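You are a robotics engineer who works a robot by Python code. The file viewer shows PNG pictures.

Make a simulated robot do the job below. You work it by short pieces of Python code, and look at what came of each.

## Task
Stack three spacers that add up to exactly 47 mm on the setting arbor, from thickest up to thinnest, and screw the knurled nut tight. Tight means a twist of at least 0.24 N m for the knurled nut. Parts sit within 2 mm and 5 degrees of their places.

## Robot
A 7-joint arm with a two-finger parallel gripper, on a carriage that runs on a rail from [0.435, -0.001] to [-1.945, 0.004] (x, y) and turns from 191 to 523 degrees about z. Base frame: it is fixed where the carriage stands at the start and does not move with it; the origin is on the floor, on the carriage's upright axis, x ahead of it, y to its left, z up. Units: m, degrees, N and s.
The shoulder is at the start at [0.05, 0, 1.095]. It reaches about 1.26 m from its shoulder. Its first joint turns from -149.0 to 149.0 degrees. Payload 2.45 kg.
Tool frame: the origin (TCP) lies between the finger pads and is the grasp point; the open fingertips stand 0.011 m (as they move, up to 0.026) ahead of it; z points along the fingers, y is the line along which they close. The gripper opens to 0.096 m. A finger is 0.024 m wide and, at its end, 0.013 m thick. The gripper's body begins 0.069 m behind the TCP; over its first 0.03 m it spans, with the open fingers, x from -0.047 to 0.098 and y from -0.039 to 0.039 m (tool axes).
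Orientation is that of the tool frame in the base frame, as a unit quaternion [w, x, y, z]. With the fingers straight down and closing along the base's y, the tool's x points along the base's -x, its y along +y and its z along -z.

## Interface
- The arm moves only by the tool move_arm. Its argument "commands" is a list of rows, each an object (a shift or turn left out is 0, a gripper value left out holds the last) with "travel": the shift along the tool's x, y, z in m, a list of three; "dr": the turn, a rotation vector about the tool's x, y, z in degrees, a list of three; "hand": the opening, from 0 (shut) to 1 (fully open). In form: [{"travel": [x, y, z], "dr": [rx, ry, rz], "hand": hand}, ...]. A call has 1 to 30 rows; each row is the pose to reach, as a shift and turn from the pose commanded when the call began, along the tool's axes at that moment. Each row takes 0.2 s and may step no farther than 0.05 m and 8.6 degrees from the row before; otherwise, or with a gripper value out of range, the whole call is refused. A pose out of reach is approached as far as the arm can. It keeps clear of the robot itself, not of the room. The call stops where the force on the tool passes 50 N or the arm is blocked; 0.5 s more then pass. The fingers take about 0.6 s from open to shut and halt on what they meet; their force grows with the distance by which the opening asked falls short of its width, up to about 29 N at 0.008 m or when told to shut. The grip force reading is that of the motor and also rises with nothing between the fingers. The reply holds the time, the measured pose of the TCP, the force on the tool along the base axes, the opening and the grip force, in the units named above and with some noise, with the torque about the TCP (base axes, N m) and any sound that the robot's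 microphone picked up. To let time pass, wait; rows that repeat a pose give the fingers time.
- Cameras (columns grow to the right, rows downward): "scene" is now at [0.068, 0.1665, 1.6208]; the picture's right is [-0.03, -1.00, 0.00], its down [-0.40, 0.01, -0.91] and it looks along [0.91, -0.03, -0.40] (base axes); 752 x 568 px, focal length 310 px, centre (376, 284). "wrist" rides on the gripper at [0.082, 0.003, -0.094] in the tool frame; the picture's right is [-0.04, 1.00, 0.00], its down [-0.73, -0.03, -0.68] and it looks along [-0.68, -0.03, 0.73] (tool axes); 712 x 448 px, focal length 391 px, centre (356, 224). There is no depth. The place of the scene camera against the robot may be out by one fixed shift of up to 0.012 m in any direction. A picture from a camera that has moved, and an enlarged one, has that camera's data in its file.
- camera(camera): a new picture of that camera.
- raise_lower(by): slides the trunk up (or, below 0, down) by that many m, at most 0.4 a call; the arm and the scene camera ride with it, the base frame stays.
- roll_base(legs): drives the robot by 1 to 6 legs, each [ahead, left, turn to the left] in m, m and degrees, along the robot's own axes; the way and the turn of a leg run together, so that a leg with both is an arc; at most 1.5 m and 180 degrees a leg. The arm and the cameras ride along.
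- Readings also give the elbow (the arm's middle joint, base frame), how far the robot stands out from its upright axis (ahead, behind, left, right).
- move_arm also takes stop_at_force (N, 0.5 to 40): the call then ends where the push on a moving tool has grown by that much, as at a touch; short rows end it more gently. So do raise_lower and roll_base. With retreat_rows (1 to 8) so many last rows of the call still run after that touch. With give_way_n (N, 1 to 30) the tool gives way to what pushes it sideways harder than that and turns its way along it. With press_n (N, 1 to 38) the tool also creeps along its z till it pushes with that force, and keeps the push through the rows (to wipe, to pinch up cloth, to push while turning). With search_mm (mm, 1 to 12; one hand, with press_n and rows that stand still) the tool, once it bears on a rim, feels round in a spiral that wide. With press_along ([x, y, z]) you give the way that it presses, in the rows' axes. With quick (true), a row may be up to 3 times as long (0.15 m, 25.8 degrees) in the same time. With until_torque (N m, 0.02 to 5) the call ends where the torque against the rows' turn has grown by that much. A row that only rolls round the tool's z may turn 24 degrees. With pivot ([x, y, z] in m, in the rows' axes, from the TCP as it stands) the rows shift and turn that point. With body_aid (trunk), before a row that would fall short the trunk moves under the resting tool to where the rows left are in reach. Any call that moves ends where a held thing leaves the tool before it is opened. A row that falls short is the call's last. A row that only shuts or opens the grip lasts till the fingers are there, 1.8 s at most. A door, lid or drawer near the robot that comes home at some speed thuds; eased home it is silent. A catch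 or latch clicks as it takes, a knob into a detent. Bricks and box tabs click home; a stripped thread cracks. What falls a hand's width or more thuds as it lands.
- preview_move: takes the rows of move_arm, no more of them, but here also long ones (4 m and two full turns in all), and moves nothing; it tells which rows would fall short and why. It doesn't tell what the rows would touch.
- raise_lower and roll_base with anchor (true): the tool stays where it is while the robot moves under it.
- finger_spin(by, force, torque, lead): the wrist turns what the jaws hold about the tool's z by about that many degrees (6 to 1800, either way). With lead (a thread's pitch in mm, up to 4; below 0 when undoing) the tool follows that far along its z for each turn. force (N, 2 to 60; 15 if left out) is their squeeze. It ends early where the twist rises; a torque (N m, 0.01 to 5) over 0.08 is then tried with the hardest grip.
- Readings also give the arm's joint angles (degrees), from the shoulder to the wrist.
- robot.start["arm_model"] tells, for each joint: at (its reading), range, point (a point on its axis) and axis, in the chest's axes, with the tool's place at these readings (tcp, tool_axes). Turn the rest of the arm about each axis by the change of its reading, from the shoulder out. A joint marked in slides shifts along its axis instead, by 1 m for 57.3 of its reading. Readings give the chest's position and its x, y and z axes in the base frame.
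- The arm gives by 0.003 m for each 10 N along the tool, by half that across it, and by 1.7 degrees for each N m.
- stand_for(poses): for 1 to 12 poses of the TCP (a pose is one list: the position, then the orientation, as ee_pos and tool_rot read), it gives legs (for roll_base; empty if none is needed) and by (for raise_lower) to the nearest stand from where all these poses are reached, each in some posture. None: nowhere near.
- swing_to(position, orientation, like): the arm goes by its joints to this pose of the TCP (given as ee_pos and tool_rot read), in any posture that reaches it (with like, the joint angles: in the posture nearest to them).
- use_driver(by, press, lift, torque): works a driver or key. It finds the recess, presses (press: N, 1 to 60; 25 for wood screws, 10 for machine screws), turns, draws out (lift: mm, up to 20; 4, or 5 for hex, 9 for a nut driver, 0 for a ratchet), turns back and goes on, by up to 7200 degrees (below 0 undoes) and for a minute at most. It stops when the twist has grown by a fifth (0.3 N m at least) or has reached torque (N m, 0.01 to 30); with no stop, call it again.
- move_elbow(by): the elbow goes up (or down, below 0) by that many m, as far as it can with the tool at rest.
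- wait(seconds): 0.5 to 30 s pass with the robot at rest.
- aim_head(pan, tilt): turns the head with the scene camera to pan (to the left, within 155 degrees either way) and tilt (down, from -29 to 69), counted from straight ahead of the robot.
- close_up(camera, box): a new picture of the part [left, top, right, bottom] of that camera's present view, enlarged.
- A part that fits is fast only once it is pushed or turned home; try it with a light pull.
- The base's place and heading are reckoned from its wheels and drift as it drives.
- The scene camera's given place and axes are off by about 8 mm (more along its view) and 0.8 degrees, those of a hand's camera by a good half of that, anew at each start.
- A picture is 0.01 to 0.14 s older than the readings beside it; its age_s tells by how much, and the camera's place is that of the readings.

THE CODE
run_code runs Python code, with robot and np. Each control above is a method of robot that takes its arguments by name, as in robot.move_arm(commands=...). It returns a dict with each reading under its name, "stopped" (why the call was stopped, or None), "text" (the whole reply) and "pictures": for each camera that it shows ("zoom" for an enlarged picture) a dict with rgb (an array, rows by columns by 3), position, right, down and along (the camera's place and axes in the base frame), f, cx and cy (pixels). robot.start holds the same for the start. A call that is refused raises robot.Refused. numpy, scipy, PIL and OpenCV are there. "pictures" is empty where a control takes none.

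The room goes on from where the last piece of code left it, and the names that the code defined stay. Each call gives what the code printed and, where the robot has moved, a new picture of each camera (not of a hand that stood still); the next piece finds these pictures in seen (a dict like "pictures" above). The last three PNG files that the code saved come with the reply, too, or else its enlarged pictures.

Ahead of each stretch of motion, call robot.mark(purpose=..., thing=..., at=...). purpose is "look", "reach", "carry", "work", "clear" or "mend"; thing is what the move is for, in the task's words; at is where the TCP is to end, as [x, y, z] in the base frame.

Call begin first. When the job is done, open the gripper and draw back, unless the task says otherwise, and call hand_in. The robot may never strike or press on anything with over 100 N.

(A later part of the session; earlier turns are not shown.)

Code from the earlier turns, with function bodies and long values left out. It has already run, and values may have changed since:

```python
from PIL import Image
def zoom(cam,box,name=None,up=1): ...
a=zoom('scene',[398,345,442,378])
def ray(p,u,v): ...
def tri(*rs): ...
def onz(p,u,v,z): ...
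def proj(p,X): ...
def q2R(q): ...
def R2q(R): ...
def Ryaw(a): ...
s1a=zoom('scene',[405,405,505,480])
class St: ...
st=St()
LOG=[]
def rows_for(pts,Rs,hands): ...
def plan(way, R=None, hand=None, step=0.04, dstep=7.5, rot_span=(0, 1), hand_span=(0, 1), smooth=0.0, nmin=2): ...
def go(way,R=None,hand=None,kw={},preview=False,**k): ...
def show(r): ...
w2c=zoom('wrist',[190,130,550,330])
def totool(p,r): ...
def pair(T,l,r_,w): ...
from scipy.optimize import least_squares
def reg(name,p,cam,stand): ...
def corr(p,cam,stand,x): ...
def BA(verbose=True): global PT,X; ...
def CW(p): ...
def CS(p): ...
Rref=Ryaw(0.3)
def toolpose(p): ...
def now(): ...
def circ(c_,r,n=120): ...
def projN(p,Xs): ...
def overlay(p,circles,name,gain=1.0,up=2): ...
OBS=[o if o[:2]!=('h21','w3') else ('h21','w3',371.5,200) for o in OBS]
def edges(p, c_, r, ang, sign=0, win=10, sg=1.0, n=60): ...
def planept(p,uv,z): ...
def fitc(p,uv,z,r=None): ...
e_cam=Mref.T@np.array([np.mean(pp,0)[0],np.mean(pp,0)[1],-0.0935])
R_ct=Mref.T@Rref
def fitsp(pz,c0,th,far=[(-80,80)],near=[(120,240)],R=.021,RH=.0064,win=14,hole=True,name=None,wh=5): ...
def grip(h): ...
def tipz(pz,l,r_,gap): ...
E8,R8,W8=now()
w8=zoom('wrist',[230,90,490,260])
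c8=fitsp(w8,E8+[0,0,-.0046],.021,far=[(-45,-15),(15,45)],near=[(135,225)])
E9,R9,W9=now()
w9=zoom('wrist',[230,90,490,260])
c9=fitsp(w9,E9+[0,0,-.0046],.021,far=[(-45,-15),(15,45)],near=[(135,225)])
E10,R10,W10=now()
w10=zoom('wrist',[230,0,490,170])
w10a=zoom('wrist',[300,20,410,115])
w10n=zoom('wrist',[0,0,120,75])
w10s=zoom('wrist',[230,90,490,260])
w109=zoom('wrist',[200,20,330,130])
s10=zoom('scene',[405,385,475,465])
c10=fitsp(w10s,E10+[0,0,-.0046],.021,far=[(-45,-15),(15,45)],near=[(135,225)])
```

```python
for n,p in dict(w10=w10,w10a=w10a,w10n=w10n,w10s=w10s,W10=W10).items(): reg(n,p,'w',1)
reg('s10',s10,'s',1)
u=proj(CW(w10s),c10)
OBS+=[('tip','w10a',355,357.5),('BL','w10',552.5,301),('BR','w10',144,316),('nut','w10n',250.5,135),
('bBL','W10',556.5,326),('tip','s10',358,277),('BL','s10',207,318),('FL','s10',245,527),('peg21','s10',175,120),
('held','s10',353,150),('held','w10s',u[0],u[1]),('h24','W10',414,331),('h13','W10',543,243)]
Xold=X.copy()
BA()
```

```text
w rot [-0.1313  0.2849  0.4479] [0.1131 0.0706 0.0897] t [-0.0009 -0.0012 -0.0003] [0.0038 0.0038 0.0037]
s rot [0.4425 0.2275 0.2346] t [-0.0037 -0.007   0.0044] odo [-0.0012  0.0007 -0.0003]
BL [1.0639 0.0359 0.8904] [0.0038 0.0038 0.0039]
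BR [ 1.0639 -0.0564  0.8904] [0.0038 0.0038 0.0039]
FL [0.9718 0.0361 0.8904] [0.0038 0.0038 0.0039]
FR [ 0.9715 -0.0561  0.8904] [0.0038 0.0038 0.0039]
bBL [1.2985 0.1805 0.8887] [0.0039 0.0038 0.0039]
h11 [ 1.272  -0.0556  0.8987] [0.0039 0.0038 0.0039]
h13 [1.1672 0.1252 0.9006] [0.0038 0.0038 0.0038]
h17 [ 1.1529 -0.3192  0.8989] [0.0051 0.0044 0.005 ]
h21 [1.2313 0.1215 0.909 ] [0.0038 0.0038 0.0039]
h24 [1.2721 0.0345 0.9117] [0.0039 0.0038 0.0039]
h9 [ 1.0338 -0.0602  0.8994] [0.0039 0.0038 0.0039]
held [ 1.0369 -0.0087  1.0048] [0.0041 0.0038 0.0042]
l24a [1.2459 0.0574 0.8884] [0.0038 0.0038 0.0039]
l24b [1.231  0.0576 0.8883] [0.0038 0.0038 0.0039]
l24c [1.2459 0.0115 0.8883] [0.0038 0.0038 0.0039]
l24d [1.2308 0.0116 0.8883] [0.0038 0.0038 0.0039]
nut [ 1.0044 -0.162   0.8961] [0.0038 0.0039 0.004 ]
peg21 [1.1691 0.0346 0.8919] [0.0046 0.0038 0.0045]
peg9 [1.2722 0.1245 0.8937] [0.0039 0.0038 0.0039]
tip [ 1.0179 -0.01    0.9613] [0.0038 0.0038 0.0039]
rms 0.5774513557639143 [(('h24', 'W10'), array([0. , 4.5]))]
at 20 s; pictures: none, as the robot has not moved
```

```python
OBS=[o for o in OBS if o[:2] not in (('h24','W10'),('h13','W10'))]
BA(False);print(np.degrees(X[:3]),PT['tip'],PT['held'],PT['BL'],PT['h9'],PT['nut'],PT['h17'])
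def refE():
    global e_cam,R_ct
    T=CW(w2c);Mref=np.array([T['right'],T['down'],T['along']]).T
    pp=[np.mean(pair(T,l,r_,0.0667),0)-T['position'] for l,r_ in [((141,90),(533,74)),((166,195),(516,180)),((117,372),(580,357)),((76,272),(613,255))]]
    e_cam=Mref.T@np.array([np.mean(pp,0)[0],np.mean(pp,0)[1],-0.0935]); R_ct=Mref.T@Rref
refE()
E10,R10=toolpose(W10)
c10=fitsp(w10s,E10+[0,0,-.0046],.021,far=[(-45,-15),(15,45)],near=[(135,225)]);print(E10,c10-E10)
p=CW(w10a);tp=PT['tip']
print('tip',onz(p,355,357.5,tp[2]),'flat dia',np.linalg.norm(onz(p,306,357,tp[2])-onz(p,404,357,tp[2])),'thread dia',np.linalg.norm(onz(p,294,350,tp[2]-.001)-onz(p,416,350,tp[2]-.001)))
# scene view for heights on the axis
def onaxis(p,u,v,xy):
    o,d=ray(p,u,v);s=((xy-o[:2])@d[:2])/(d[:2]@d[:2]);return o+s*d
S=CS(s1a);A0=corr(a,'s',0,X)
print('shoulder',onaxis(A0,314,108,tp[:2]),'collar',onaxis(A0,306,260,tp[:2]),onaxis(S,233,262,tp[:2]))
c9s=fitsp(w109,PT['h9'],.009,far=[(-50,80)],near=[(120,200)],name='o9.png')
pc=CW(w10)
overlay(pc,[(np.r_[tp[:2],.9045],.028),(np.r_[tp[:2],.9045],.006),(np.r_[tp[:2],.949],.006),(tp,.004)],'o.png',1)
```

```text
[-0.0276  0.3011  0.3587] [ 1.0176 -0.01    0.9615] [ 1.0366 -0.0086  1.005 ] [1.0633 0.0359 0.8906] [ 1.0335 -0.0602  0.8996] [ 1.0043 -0.1621  0.8963] [ 1.153  -0.3192  0.8992]
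fit [ 1.0353 -0.0087  1.0065] med 2.3657403841244144e-05
[ 1.0351 -0.0086  1.0109] [ 0.0002 -0.0001 -0.0044]
tip [ 1.0176 -0.0101  0.9615] flat dia 0.007936676996777397 thread dia 0.009922758884526274
shoulder [ 1.0176 -0.0101  0.9476] collar [ 1.0176 -0.0104  0.905 ] [ 1.0175 -0.0104  0.9042]
fit [ 1.0341 -0.0609  0.8991] med 7.537838077913833e-05
at 20 s; pictures: o9.png, o.png
```

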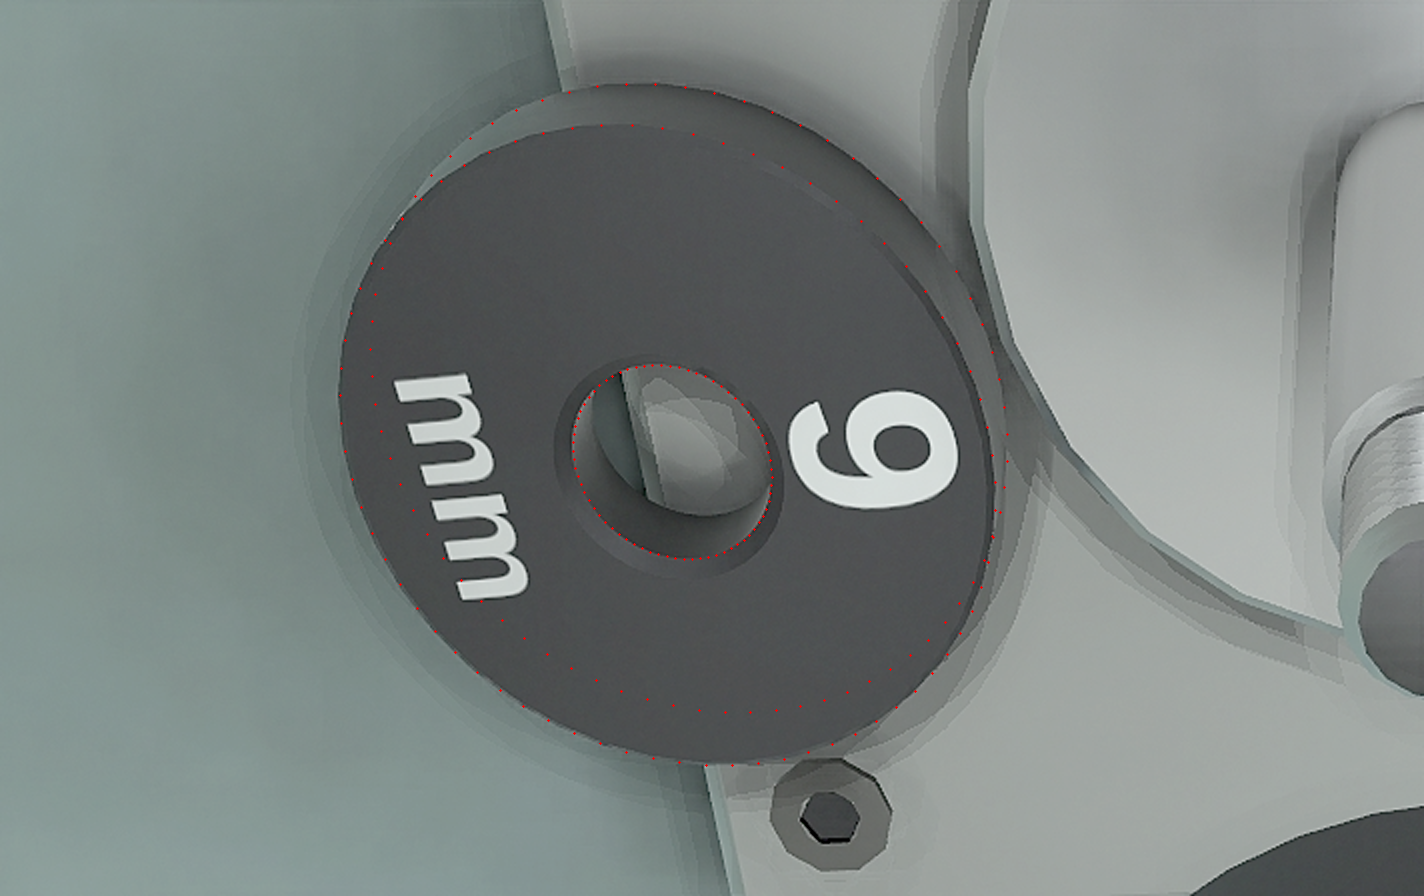

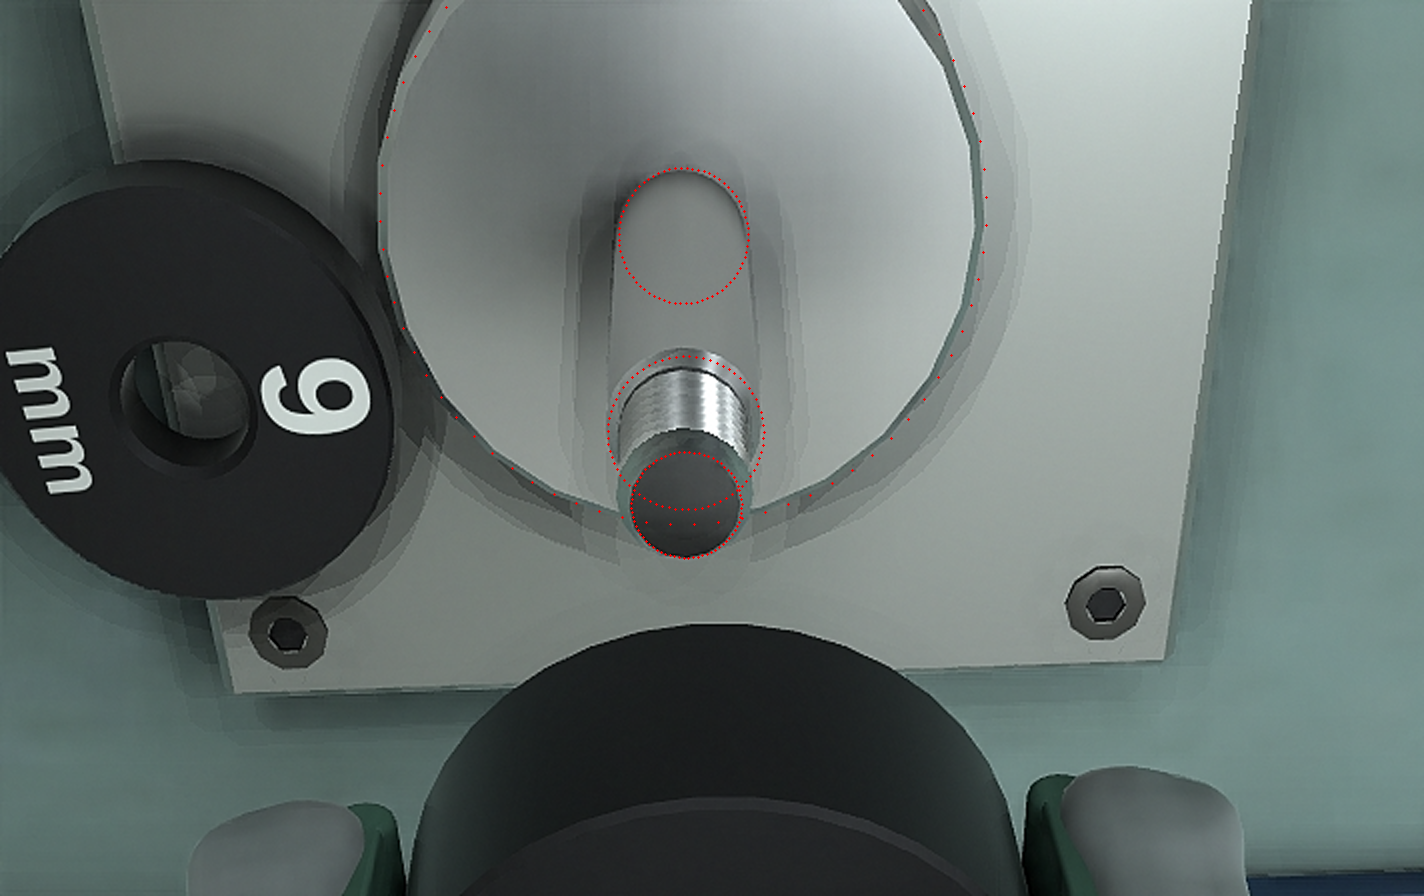

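```python
AX=np.array([1.0176,-0.0101]);ZC=0.9045;ZT=0.9615
C9=c9s.copy()
robot.mark(purpose="carry",thing="21 mm spacer",at=[1.0176,-0.0101,0.992])
d=np.r_[AX-[1.0358,-0.0087],-0.019]
r11=go([st.p+d*[.8,.8,.35],st.p+d],smooth=0.01,step=0.008)
E11,R11,W11=now()
w11=zoom('wrist',[200,20,490,200])
w119=zoom('wrist',[190,40,330,160])
c=fitsp(w119,C9,.009,far=[(-50,-10)],near=[(120,200)]);print('9 seen minus 9 before',c-C9)
s11=zoom('scene',[410,395,465,455])
overlay(CW(w11),[(np.r_[AX,ZC],.028),(np.r_[AX,ZC],.006)],'o.png',1)
Image.fromarray(s11['rgb']).save('c.png')
```

```text
t 21.5 stopped None pos [1.0171, -0.0111, 0.9921] cmd [ 1.0158 -0.0104  0.993 ] rot [-0.001, -0.002, 1.0, -0.001] F [0.8, 0.1, -3.3] T [-0.01, -0.02, 0.01] gap 0.0419 gf 28.8 j [1.3, 100.4, 6.5, 3.4, -0.1, -100.5, -1.3]
E [ 1.0158 -0.0089  0.9925] cmd [ 1.0158 -0.0104  0.993 ] dev deg [-0.0564  0.1532 -0.0332]
fit [ 1.0327 -0.0603  0.899 ] med 7.709370841589569e-05
9 seen minus 9 before [-0.0015  0.0006 -0.0001]
at 22 s; pictures: scene, wrist, o.png, c.png
```

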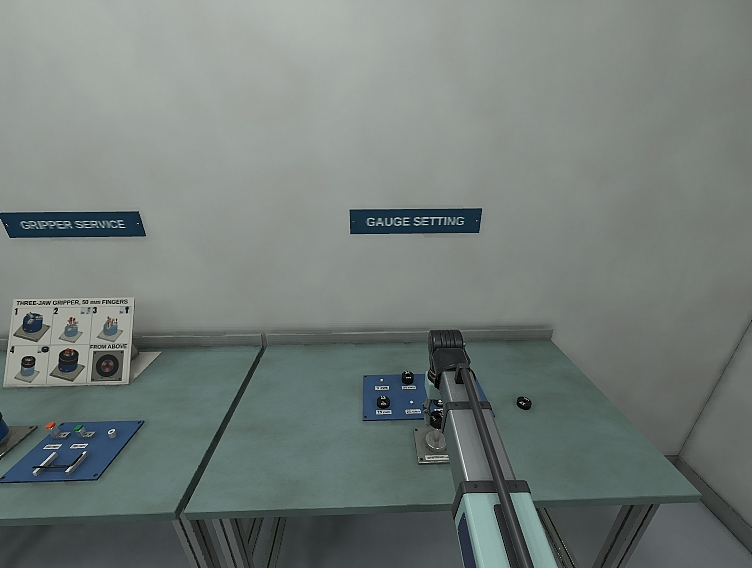

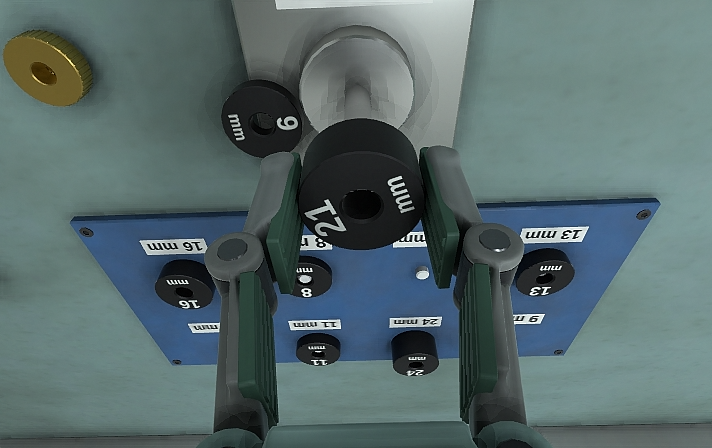

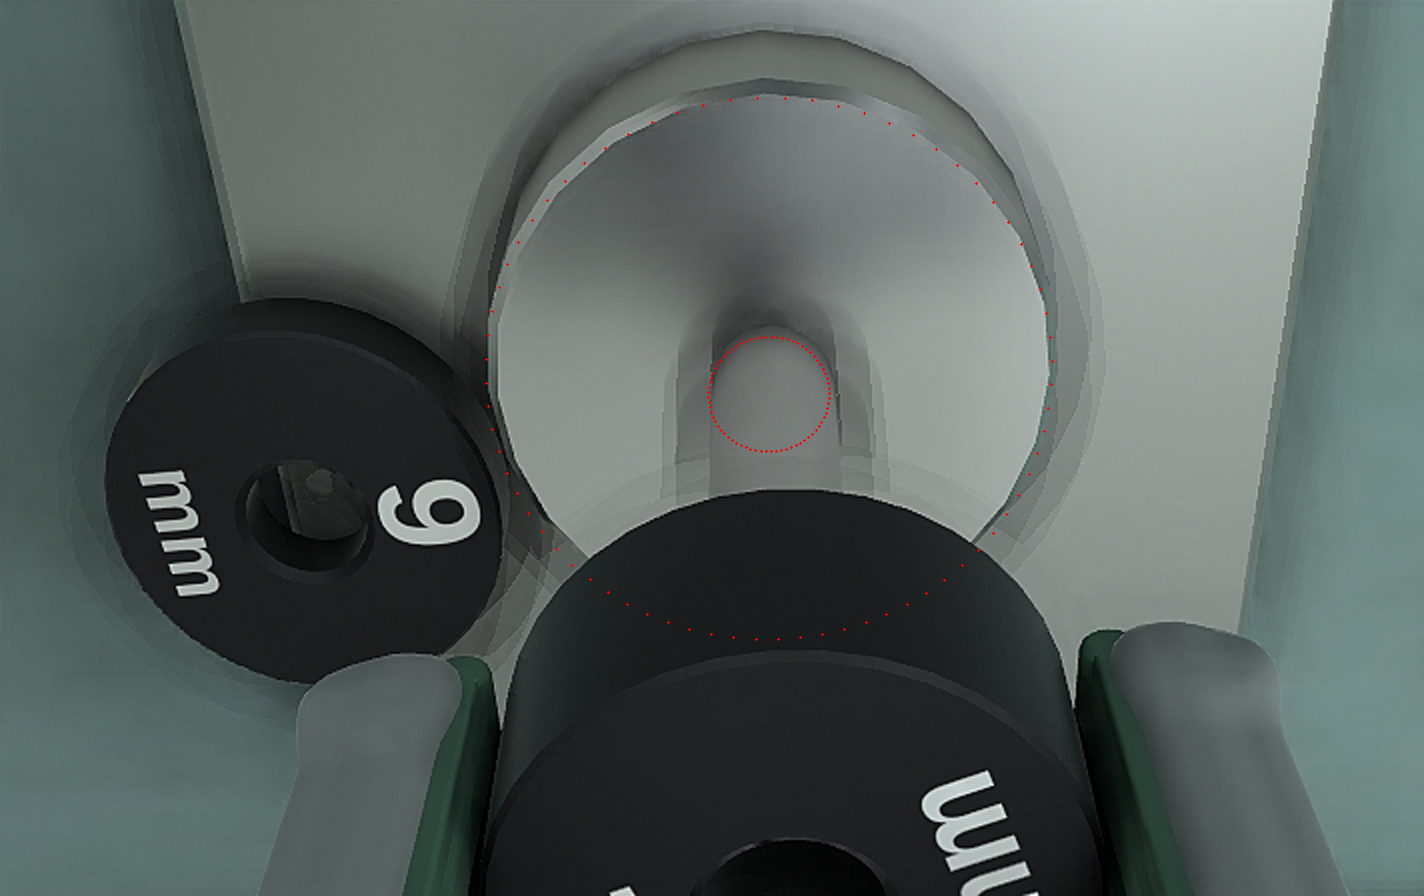

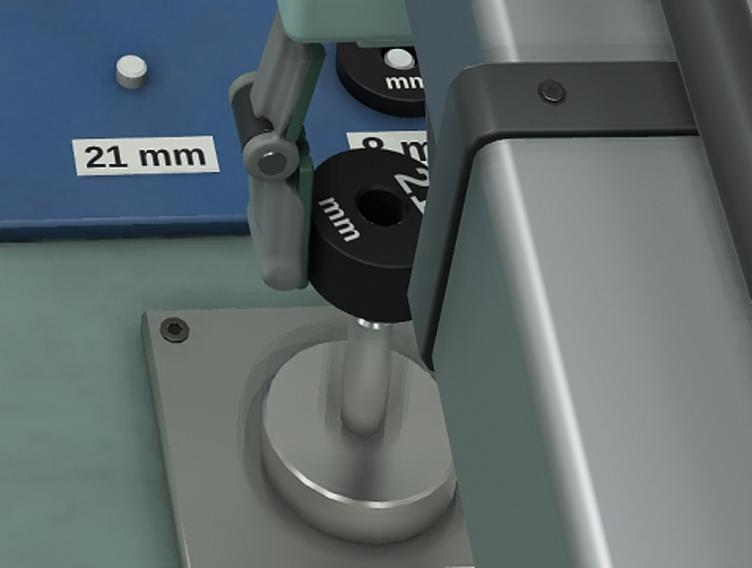

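```python
robot.mark(purpose="carry",thing="21 mm spacer",at=[1.0176,-0.0101,0.930])
def down(dz,dxy=(0,0),F=8,step=0.005,extra={}):
    n=int(np.ceil(dz/step));pts=[st.p+np.r_[np.array(dxy)*min(1,(i+1)/1.0),-dz*(i+1)/n] for i in range(n)]
    rows=rows_for(pts,[st.R]*n,[st.hand]*n)
    r=robot.move_arm(commands=rows,stop_at_force=F,**extra);LOG.append(r)
    st.p=pts[-1]
    if r['stopped']:
        st.p=toolpose(robot.camera(camera='wrist')['pictures']['wrist'])[0]
    show(r);return r
r12=down(0.066,(0,-0.0004),F=8)
E12,R12,W12=now()
w12=zoom('wrist',[200,60,520,270])
```

```text
t 25.1 stopped stopped in row 14: the force on the tool changed by as much as was asked; the commanded pose now lies on the row's line, as far along as the tool got pos [1.0177, -0.0116, 0.9322] cmd [ 1.0171 -0.0101  0.9315] rot [-0.001, -0.002, 1.0, 0.0] F [0.1, 3.4, 0.2] T [0.05, 0.05, -0.01] gap 0.0419 gf 28.7 j [1.4, 94.9, 6.2, 3.2, 0.0, -95.0, -1.4]
  > stopped in row 14: the force on the tool changed by as much as was asked; the commanded pose now lies on the row's line, as far along as the tool got
E [ 1.0171 -0.0101  0.9315] cmd [ 1.0171 -0.0101  0.9315] dev deg [ 0.1177  0.1459 -0.0896]
at 25 s; pictures: scene, wrist, 078_zoom.png
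```

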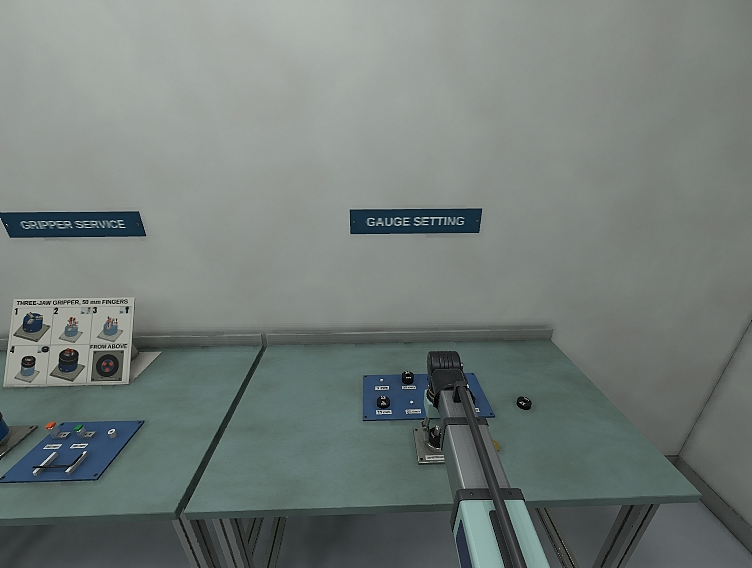

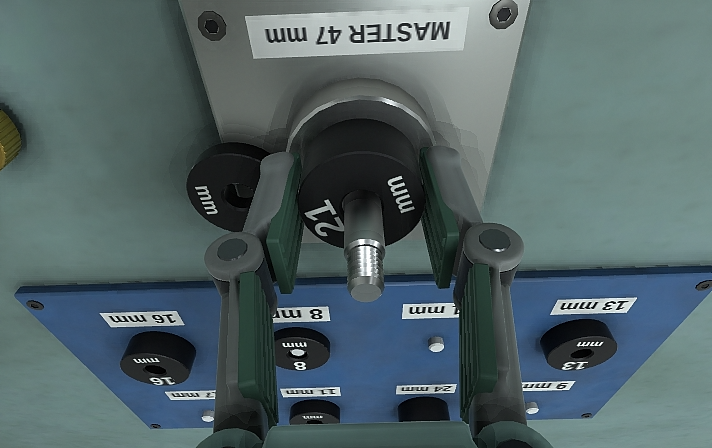

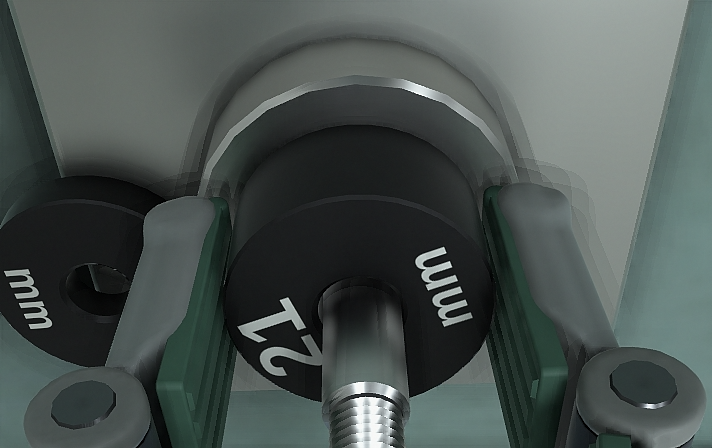

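```python
st.p=np.array([1.0162,-0.0105,0.9315])
robot.mark(purpose="clear",thing="21 mm spacer",at=[1.0176,-0.0101,0.9315])
grip(0.62)
robot.mark(purpose="reach",thing="17 mm spacer",at=[1.153,-0.319,0.945])
r13=go([st.p+[0,0,0.085],[1.153,-0.319,0.99],[1.153,-0.319,0.945]],smooth=0.04,step=0.04)
E13,R13,W13=now()
w13=zoom('wrist',[230,50,490,220])
c13=fitsp(w13,PT['h17'],.017,win=25,name='o.png');print(c13-E13)
```

```text
t 25.6 stopped None pos [1.0172, -0.0127, 0.9315] cmd [ 1.0162 -0.0105  0.9315] rot [-0.001, -0.002, 1.0, 0.0] F [0.3, 0.5, 0.0] T [-0.01, 0.01, -0.01] gap 0.0596 gf 0.1 j [1.5, 94.9, 6.2, 3.2, 0.0, -95.0, -1.5]
  > mean force: [-0.08, 0.98, -0.26]
t 29.1 stopped None pos [1.154, -0.3202, 0.9457] cmd [ 1.153 -0.319  0.945] rot [-0.001, -0.002, 1.0, 0.0] F [0.0, 0.1, 0.2] T [-0.02, 0.02, 0.01] gap 0.0596 gf 0.1 j [23.0, 94.7, 11.8, 9.2, 0.0, -94.8, -23.1]
E [ 1.1537 -0.3163  0.9462] cmd [ 1.153 -0.319  0.945] dev deg [-0.0009  0.1704  0.013 ]
fit [ 1.1541 -0.3191  0.8974] med 4.789809416519408e-05
[ 0.0004 -0.0028 -0.0489]
at 29 s; pictures: scene, wrist, o.png
```

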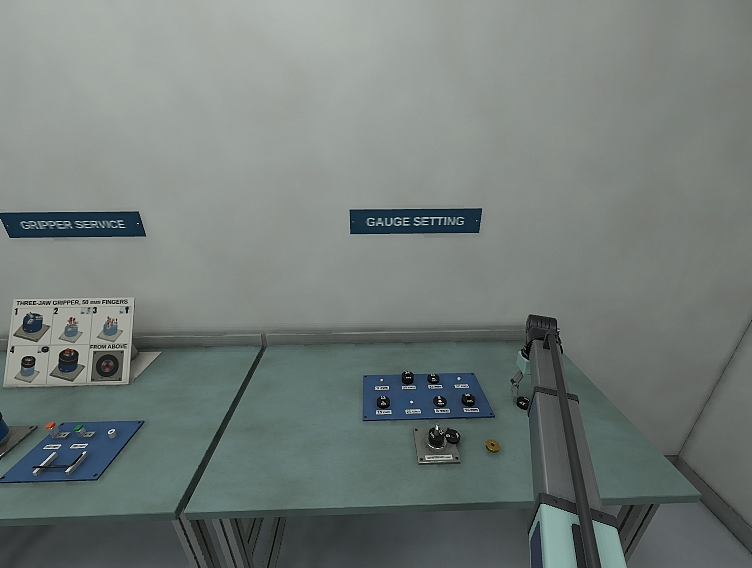

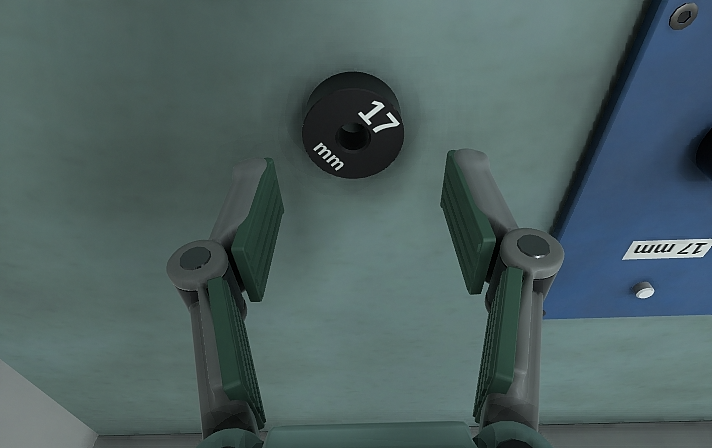

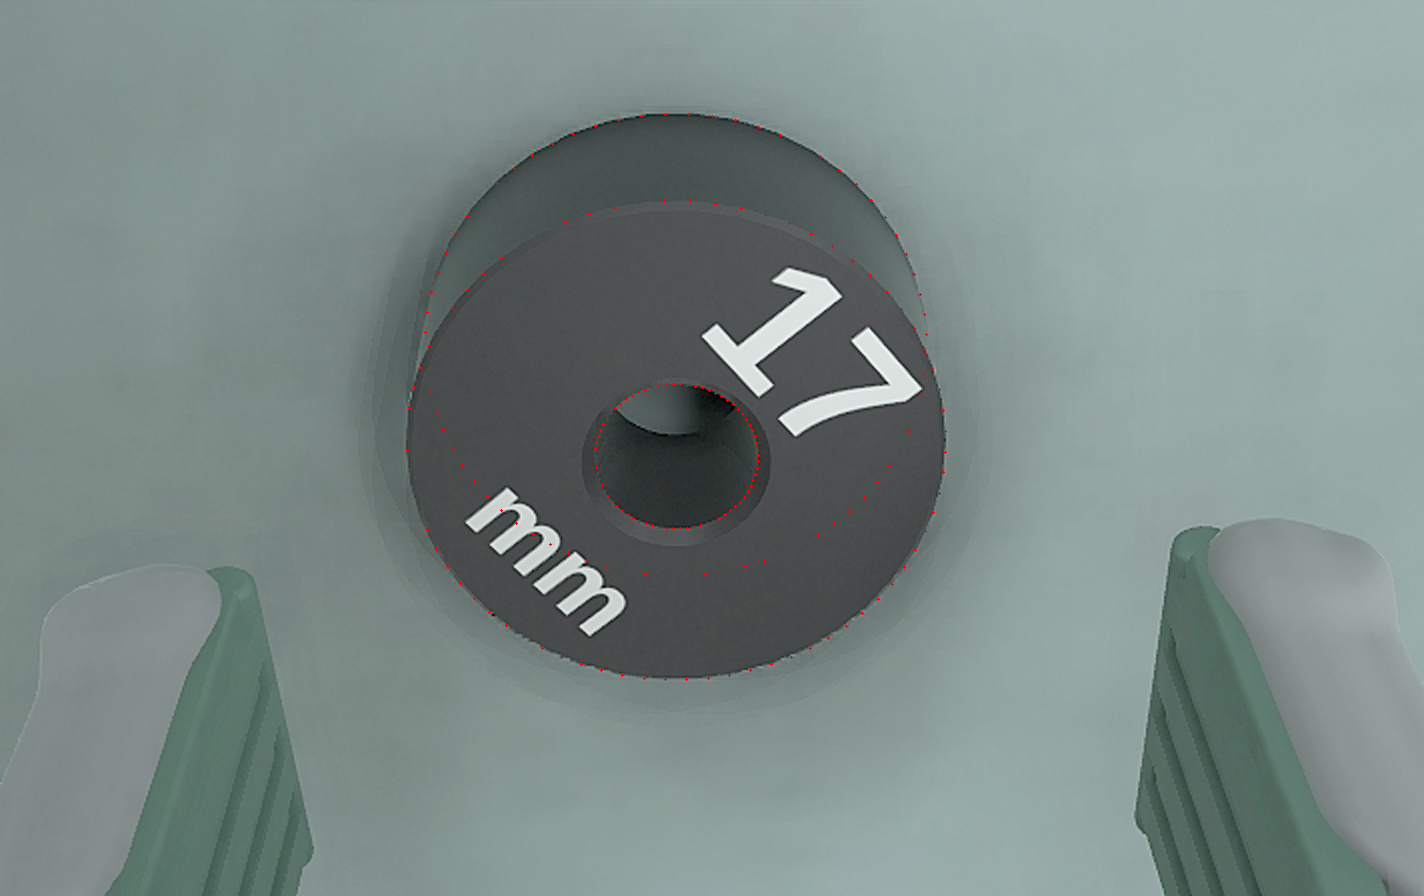

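```python
robot.mark(purpose="reach",thing="17 mm spacer",at=[1.154,-0.319,0.906])
r14=go([st.p+[0.0002,-0.0018,-0.040]],step=0.012)
E14,R14,W14=now()
w14=zoom('wrist',[230,90,490,260])
c14=fitsp(w14,E14+[0,0,-.009],.017,far=[(-60,60)],win=25);print(c14-E14)
```

```text
t 30.5 stopped None pos [1.1553, -0.3228, 0.9038] cmd [ 1.1532 -0.3208  0.905 ] rot [-0.001, -0.002, 1.0, 0.0] F [-0.8, -0.9, 0.3] T [-0.06, -0.01, 0.01] gap 0.0596 gf 0.1 j [23.2, 91.8, 11.8, 9.2, 0.0, -91.9, -23.2]
E [ 1.1574 -0.3202  0.9032] cmd [ 1.1532 -0.3208  0.905 ] dev deg [-0.0758  0.1677  0.0568]
fit [ 1.1557 -0.3199  0.8966] med 3.052275566351077e-05
[-0.0016  0.0003 -0.0066]
at 31 s; pictures: scene, wrist, 087_zoom.png
```

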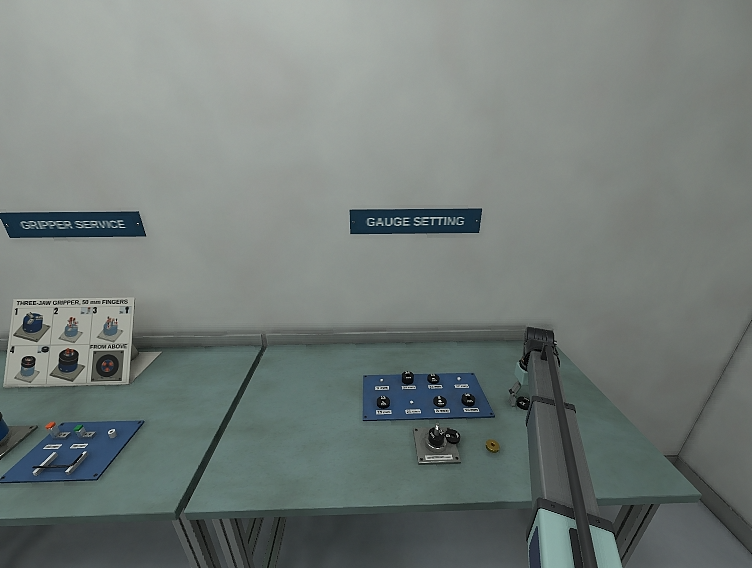

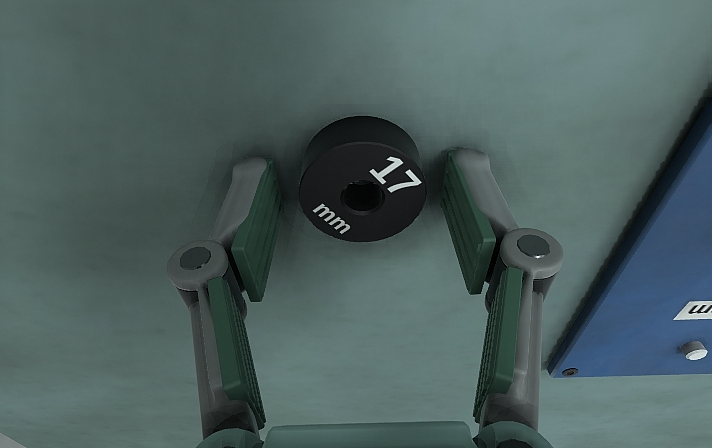

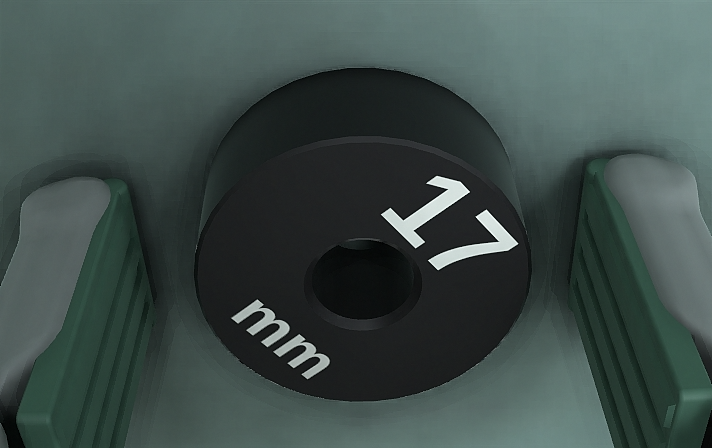

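```python
def shut_with(d,h0=0.55):
    p=st.p+np.array(d)
    rows=rows_for([p,p,p],[st.R]*3,[h0,h0-0.04,0.0])
    r=robot.move_arm(commands=rows);st.p=p;st.hand=0.0;LOG.append(r);show(r);return r
r15=shut_with([-0.0013,0,0.0016])
E15,R15,W15=now()
w15=zoom('wrist',[230,90,490,260])
c15=fitsp(w15,E15+[0,0,-.008],.017,far=[(-45,45)],near=[(135,225)],win=20);print(c15-E15)
```

```text
t 31.7 stopped None pos [1.1548, -0.3235, 0.9055] cmd [ 1.1519 -0.3208  0.9066] rot [-0.001, -0.002, 1.0, 0.0] F [-0.5, 1.0, -0.1] T [-0.02, -0.01, 0.0] gap 0.0414 gf 28.5 j [23.2, 91.9, 11.8, 9.2, 0.0, -92.0, -23.3]
  > mean force: [0.42, 0.37, -0.04]
E [ 1.1545 -0.3198  0.9057] cmd [ 1.1519 -0.3208  0.9066] dev deg [0.0362 0.0907 0.0212]
fit [ 1.1544 -0.3199  0.8968] med 3.055910483043371e-05
[-0.0001 -0.0001 -0.0089]
at 32 s; pictures: scene, wrist, 091_zoom.png
```

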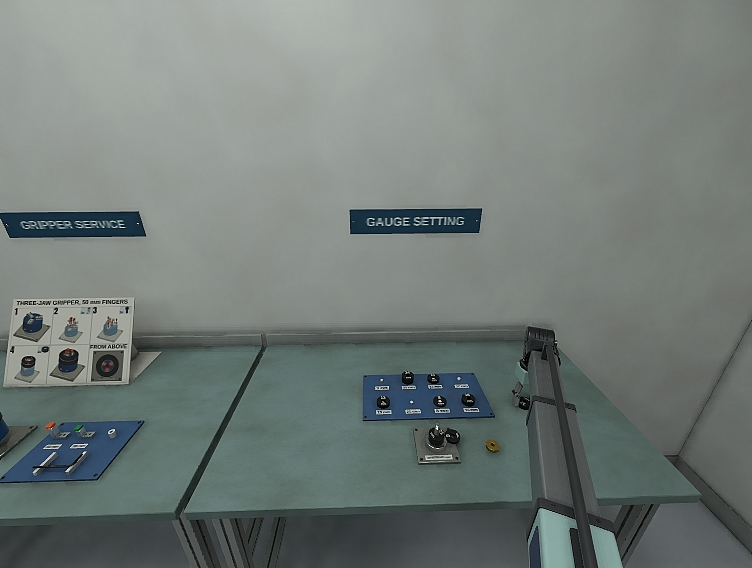

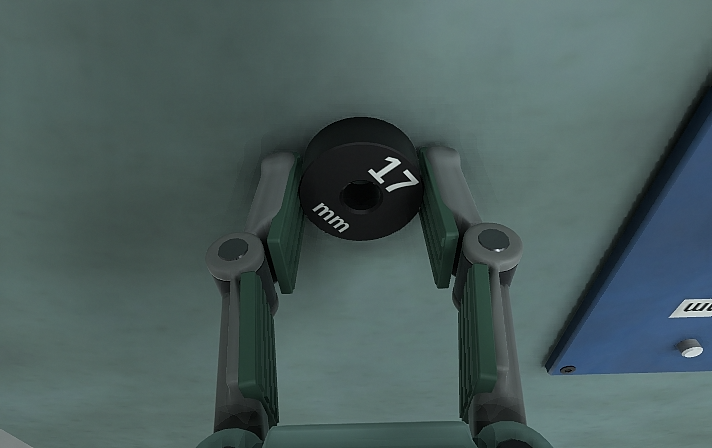

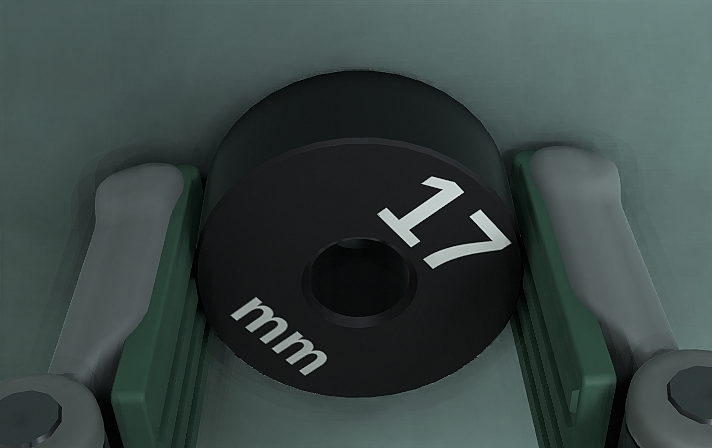

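```python
robot.mark(purpose="carry",thing="17 mm spacer",at=[1.0176,-0.0101,0.994])
r16=go([st.p+[0,0,0.06],[1.05,-0.085,1.008],[1.0165,-0.0101,1.008],[1.0165,-0.0101,0.995]],smooth=0.04,step=0.024)
E16,R16,W16=now()
w16=zoom('wrist',[200,20,490,200])
w169=zoom('wrist',[190,40,330,160])
w16s=zoom('wrist',[230,90,490,260])
c=fitsp(w169,C9,.009,far=[(-50,-10)],near=[(120,200)],win=25);print('9 seen minus 9 before',c-C9)
c16=fitsp(w16s,E16+[0,0,-.009],.017,far=[(-45,45)],near=[(150,210)],win=8);print(c16-E16, 'hole minus axis',c16[:2]-(AX+(c-C9)[:2]))
s16=zoom('scene',[410,395,465,455])
overlay(CW(w16),[(np.r_[AX,ZC]+c-C9,.028),(np.r_[AX,ZC+.0005]+c-C9,.021),(np.r_[AX,ZC+.0205]+c-C9,.021)],'o.png',1.5)
Image.fromarray(s16['rgb']).save('c.png')
```

```text
t 36.6 stopped None pos [1.0175, -0.0135, 0.9949] cmd [ 1.0165 -0.0101  0.995 ] rot [-0.001, -0.002, 1.0, 0.0] F [-0.1, 0.7, -1.9] T [0.02, -0.04, 0.01] gap 0.0414 gf 28.8 j [1.5, 100.6, 6.1, 3.8, 0.0, -100.7, -1.5]
E [ 1.0174 -0.0107  0.995 ] cmd [ 1.0165 -0.0101  0.995 ] dev deg [0.0405 0.0521 0.0231]
fit [ 1.0335 -0.0587  0.9022] med 0.000319710850792518
9 seen minus 9 before [-0.0007  0.0022  0.0031]
fit [ 1.0173 -0.0109  0.9862] med 3.391880184531624e-05
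[-0.0001 -0.0001 -0.0088] hole minus axis [ 0.0003 -0.0029]
at 37 s; pictures: scene, wrist, o.png, c.png
```

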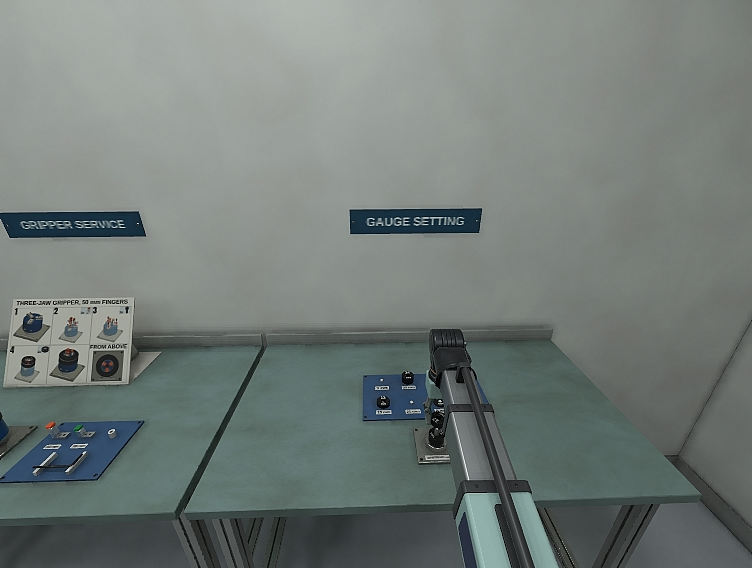

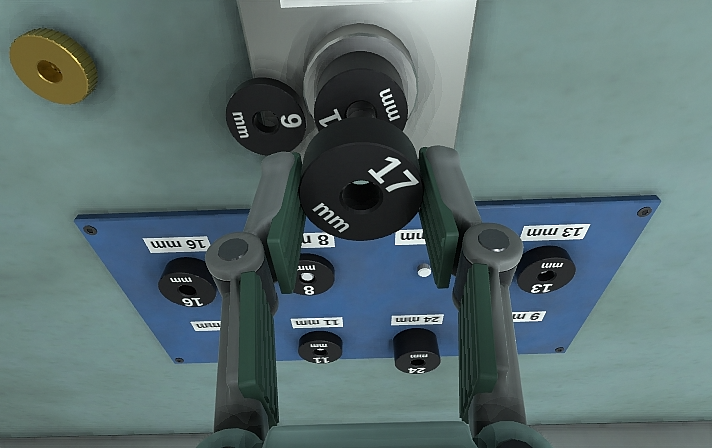

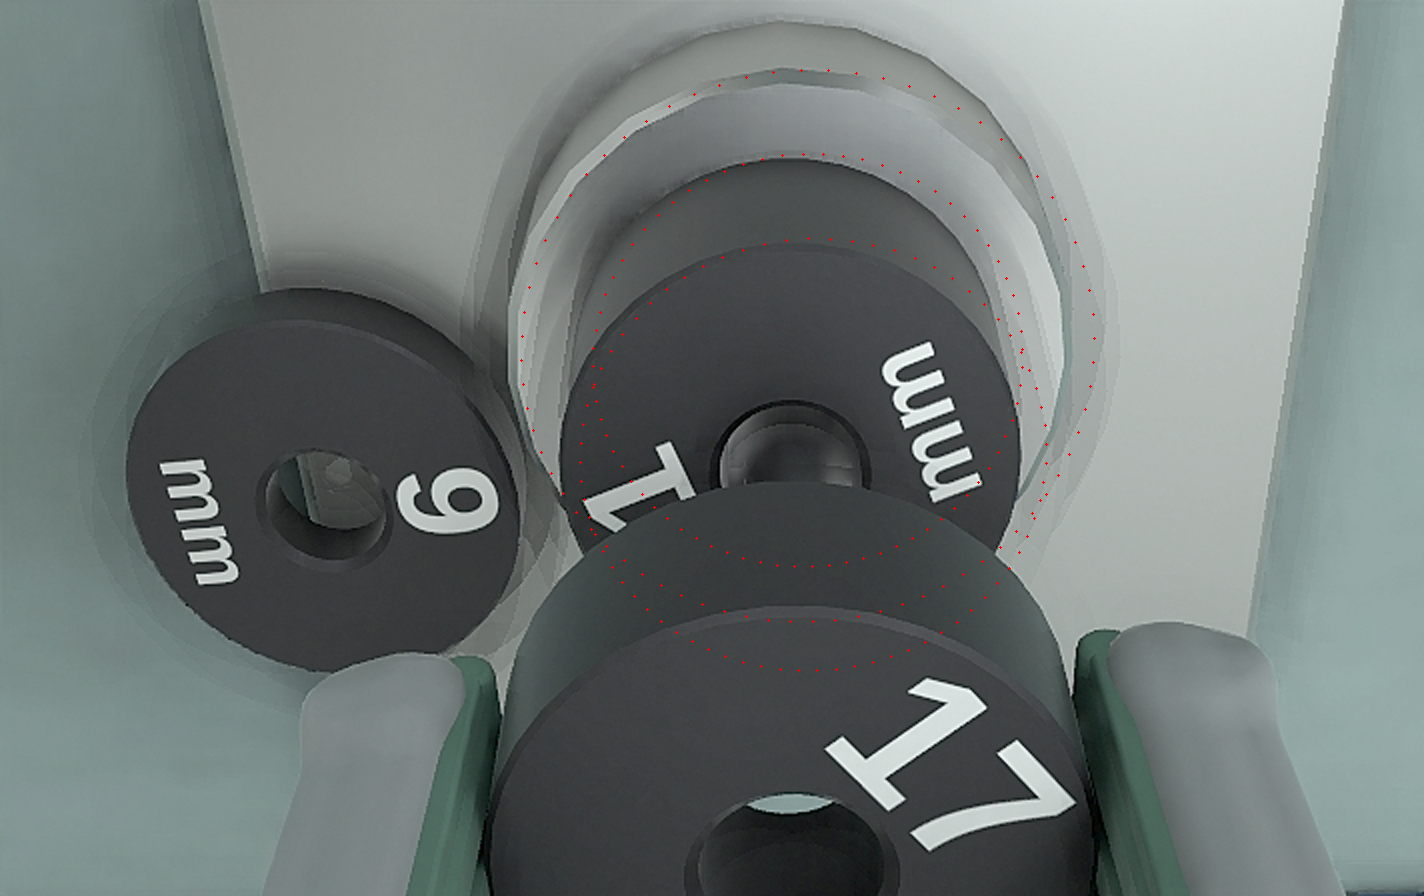

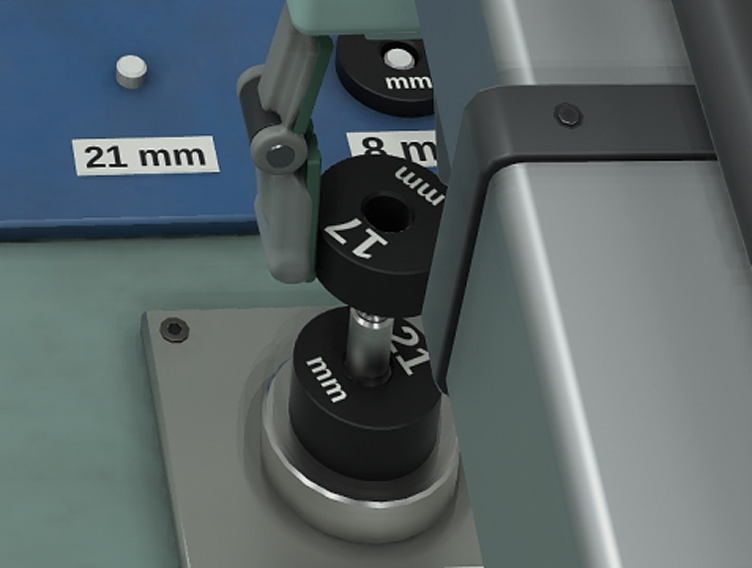

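```python
p=CW(w16)
c0=np.r_[AX,ZC+.021]
e1=edges(p,c0-[0,0,.0005],.021,[(70,100),(-100,-70)],1,win=10)
e2=edges(p,c0-[0,0,.0205],.021,[(130,230)],1,win=10)
def f(v): return np.r_[np.linalg.norm(planept(p,e1,v[2]-.0005)[:,:2]-v[:2],axis=1)-.021,np.linalg.norm(planept(p,e2,v[2]-.0205)[:,:2]-v[:2],axis=1)-.021]
s=least_squares(f,c0,loss='soft_l1',f_scale=1e-4,x_scale=1e-3);print(s.x,np.median(abs(s.fun)),'hole-21',c16-s.x)
s2=least_squares(lambda v:f(np.r_[v,c0[2]]),c0[:2],loss='soft_l1',f_scale=1e-4,x_scale=1e-3);print(s2.x,np.median(abs(s2.fun)),c16[:2]-s2.x)
overlay(p,[(s.x-[0,0,.0005],.021),(s.x-[0,0,.0205],.021),(s.x-[0,0,.021],.028),(s.x,.0074)],'o.png',1.5)
```

```text
[ 1.0176 -0.01    0.9277] 3.364610534514756e-05 hole-21 [-0.0004 -0.0009  0.0585]
[ 1.0183 -0.01  ] 8.779976846882628e-05 [-0.0011 -0.0009]
at 37 s; pictures: o.png
```

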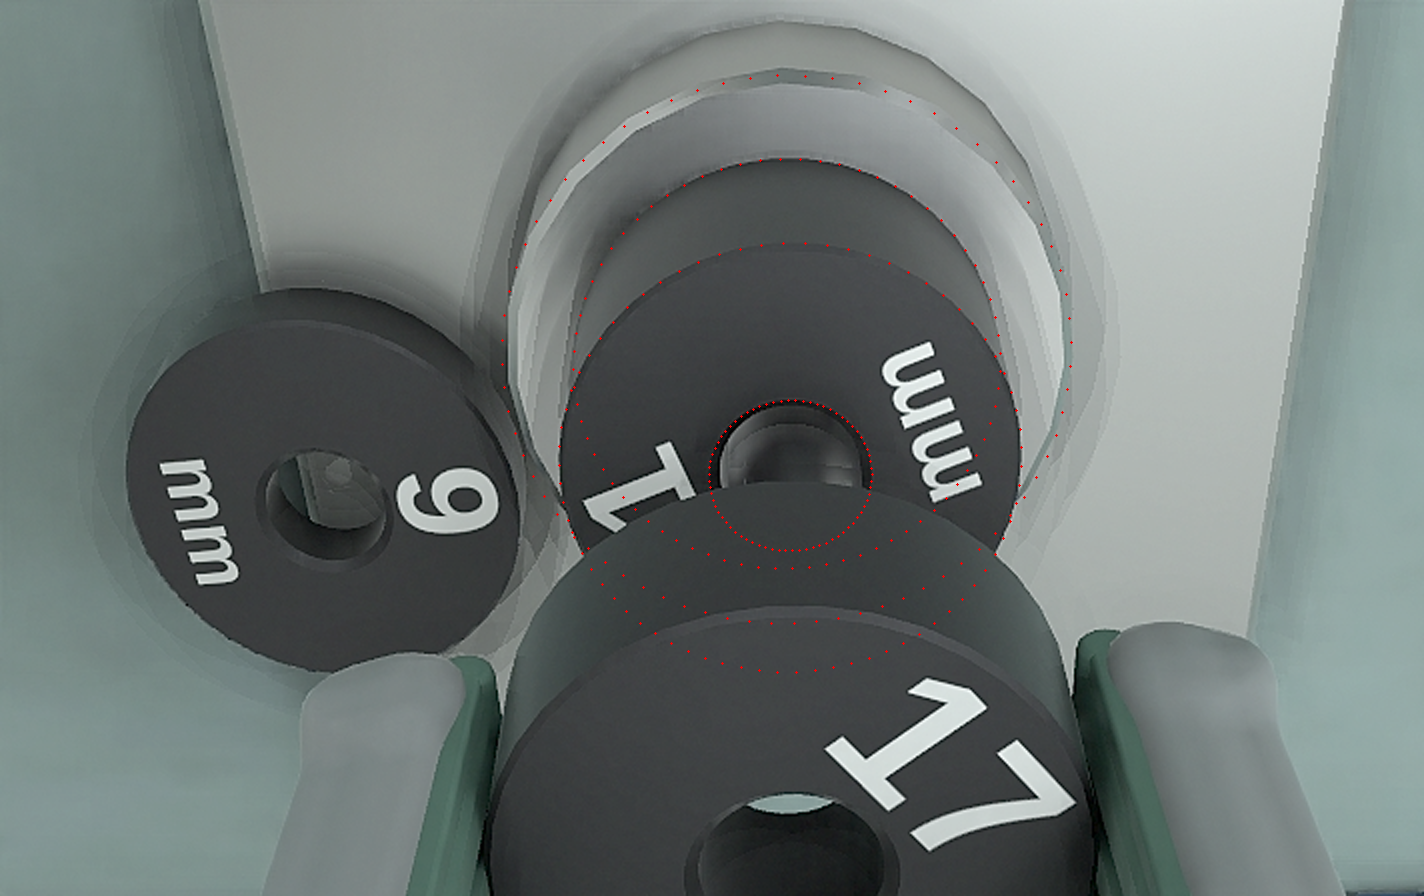

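```python
robot.mark(purpose="carry",thing="17 mm spacer",at=[1.0176,-0.0101,0.953])
cmdxy=st.p[:2]+[0.0002,0.0005]
r17=down(0.046,(0.0002,0.0005),F=7)
E17,R17,W17=now()
w17=zoom('wrist',[200,60,520,270])
print('went down',E16[2]-E17[2])
```

```text
t 39.4 stopped stopped in row 10: the force on the tool changed by as much as was asked; the commanded pose now lies on the row's line, as far along as the tool got pos [1.0174, -0.0113, 0.9539] cmd [ 1.0187 -0.0098  0.9529] rot [-0.001, -0.002, 1.0, 0.0] F [-0.6, -0.3, 0.5] T [-0.02, -0.02, -0.01] gap 0.0414 gf 28.6 j [1.3, 96.8, 6.0, 3.6, 0.0, -96.9, -1.4]
  > stopped in row 10: the force on the tool changed by as much as was asked; the commanded pose now lies on the row's line, as far along as the tool got
E [ 1.0187 -0.0098  0.9529] cmd [ 1.0187 -0.0098  0.9529] dev deg [ 0.0408 -0.0027 -0.0575]
went down 0.042121779188201924
at 39 s; pictures: scene, wrist, 103_zoom.png
```

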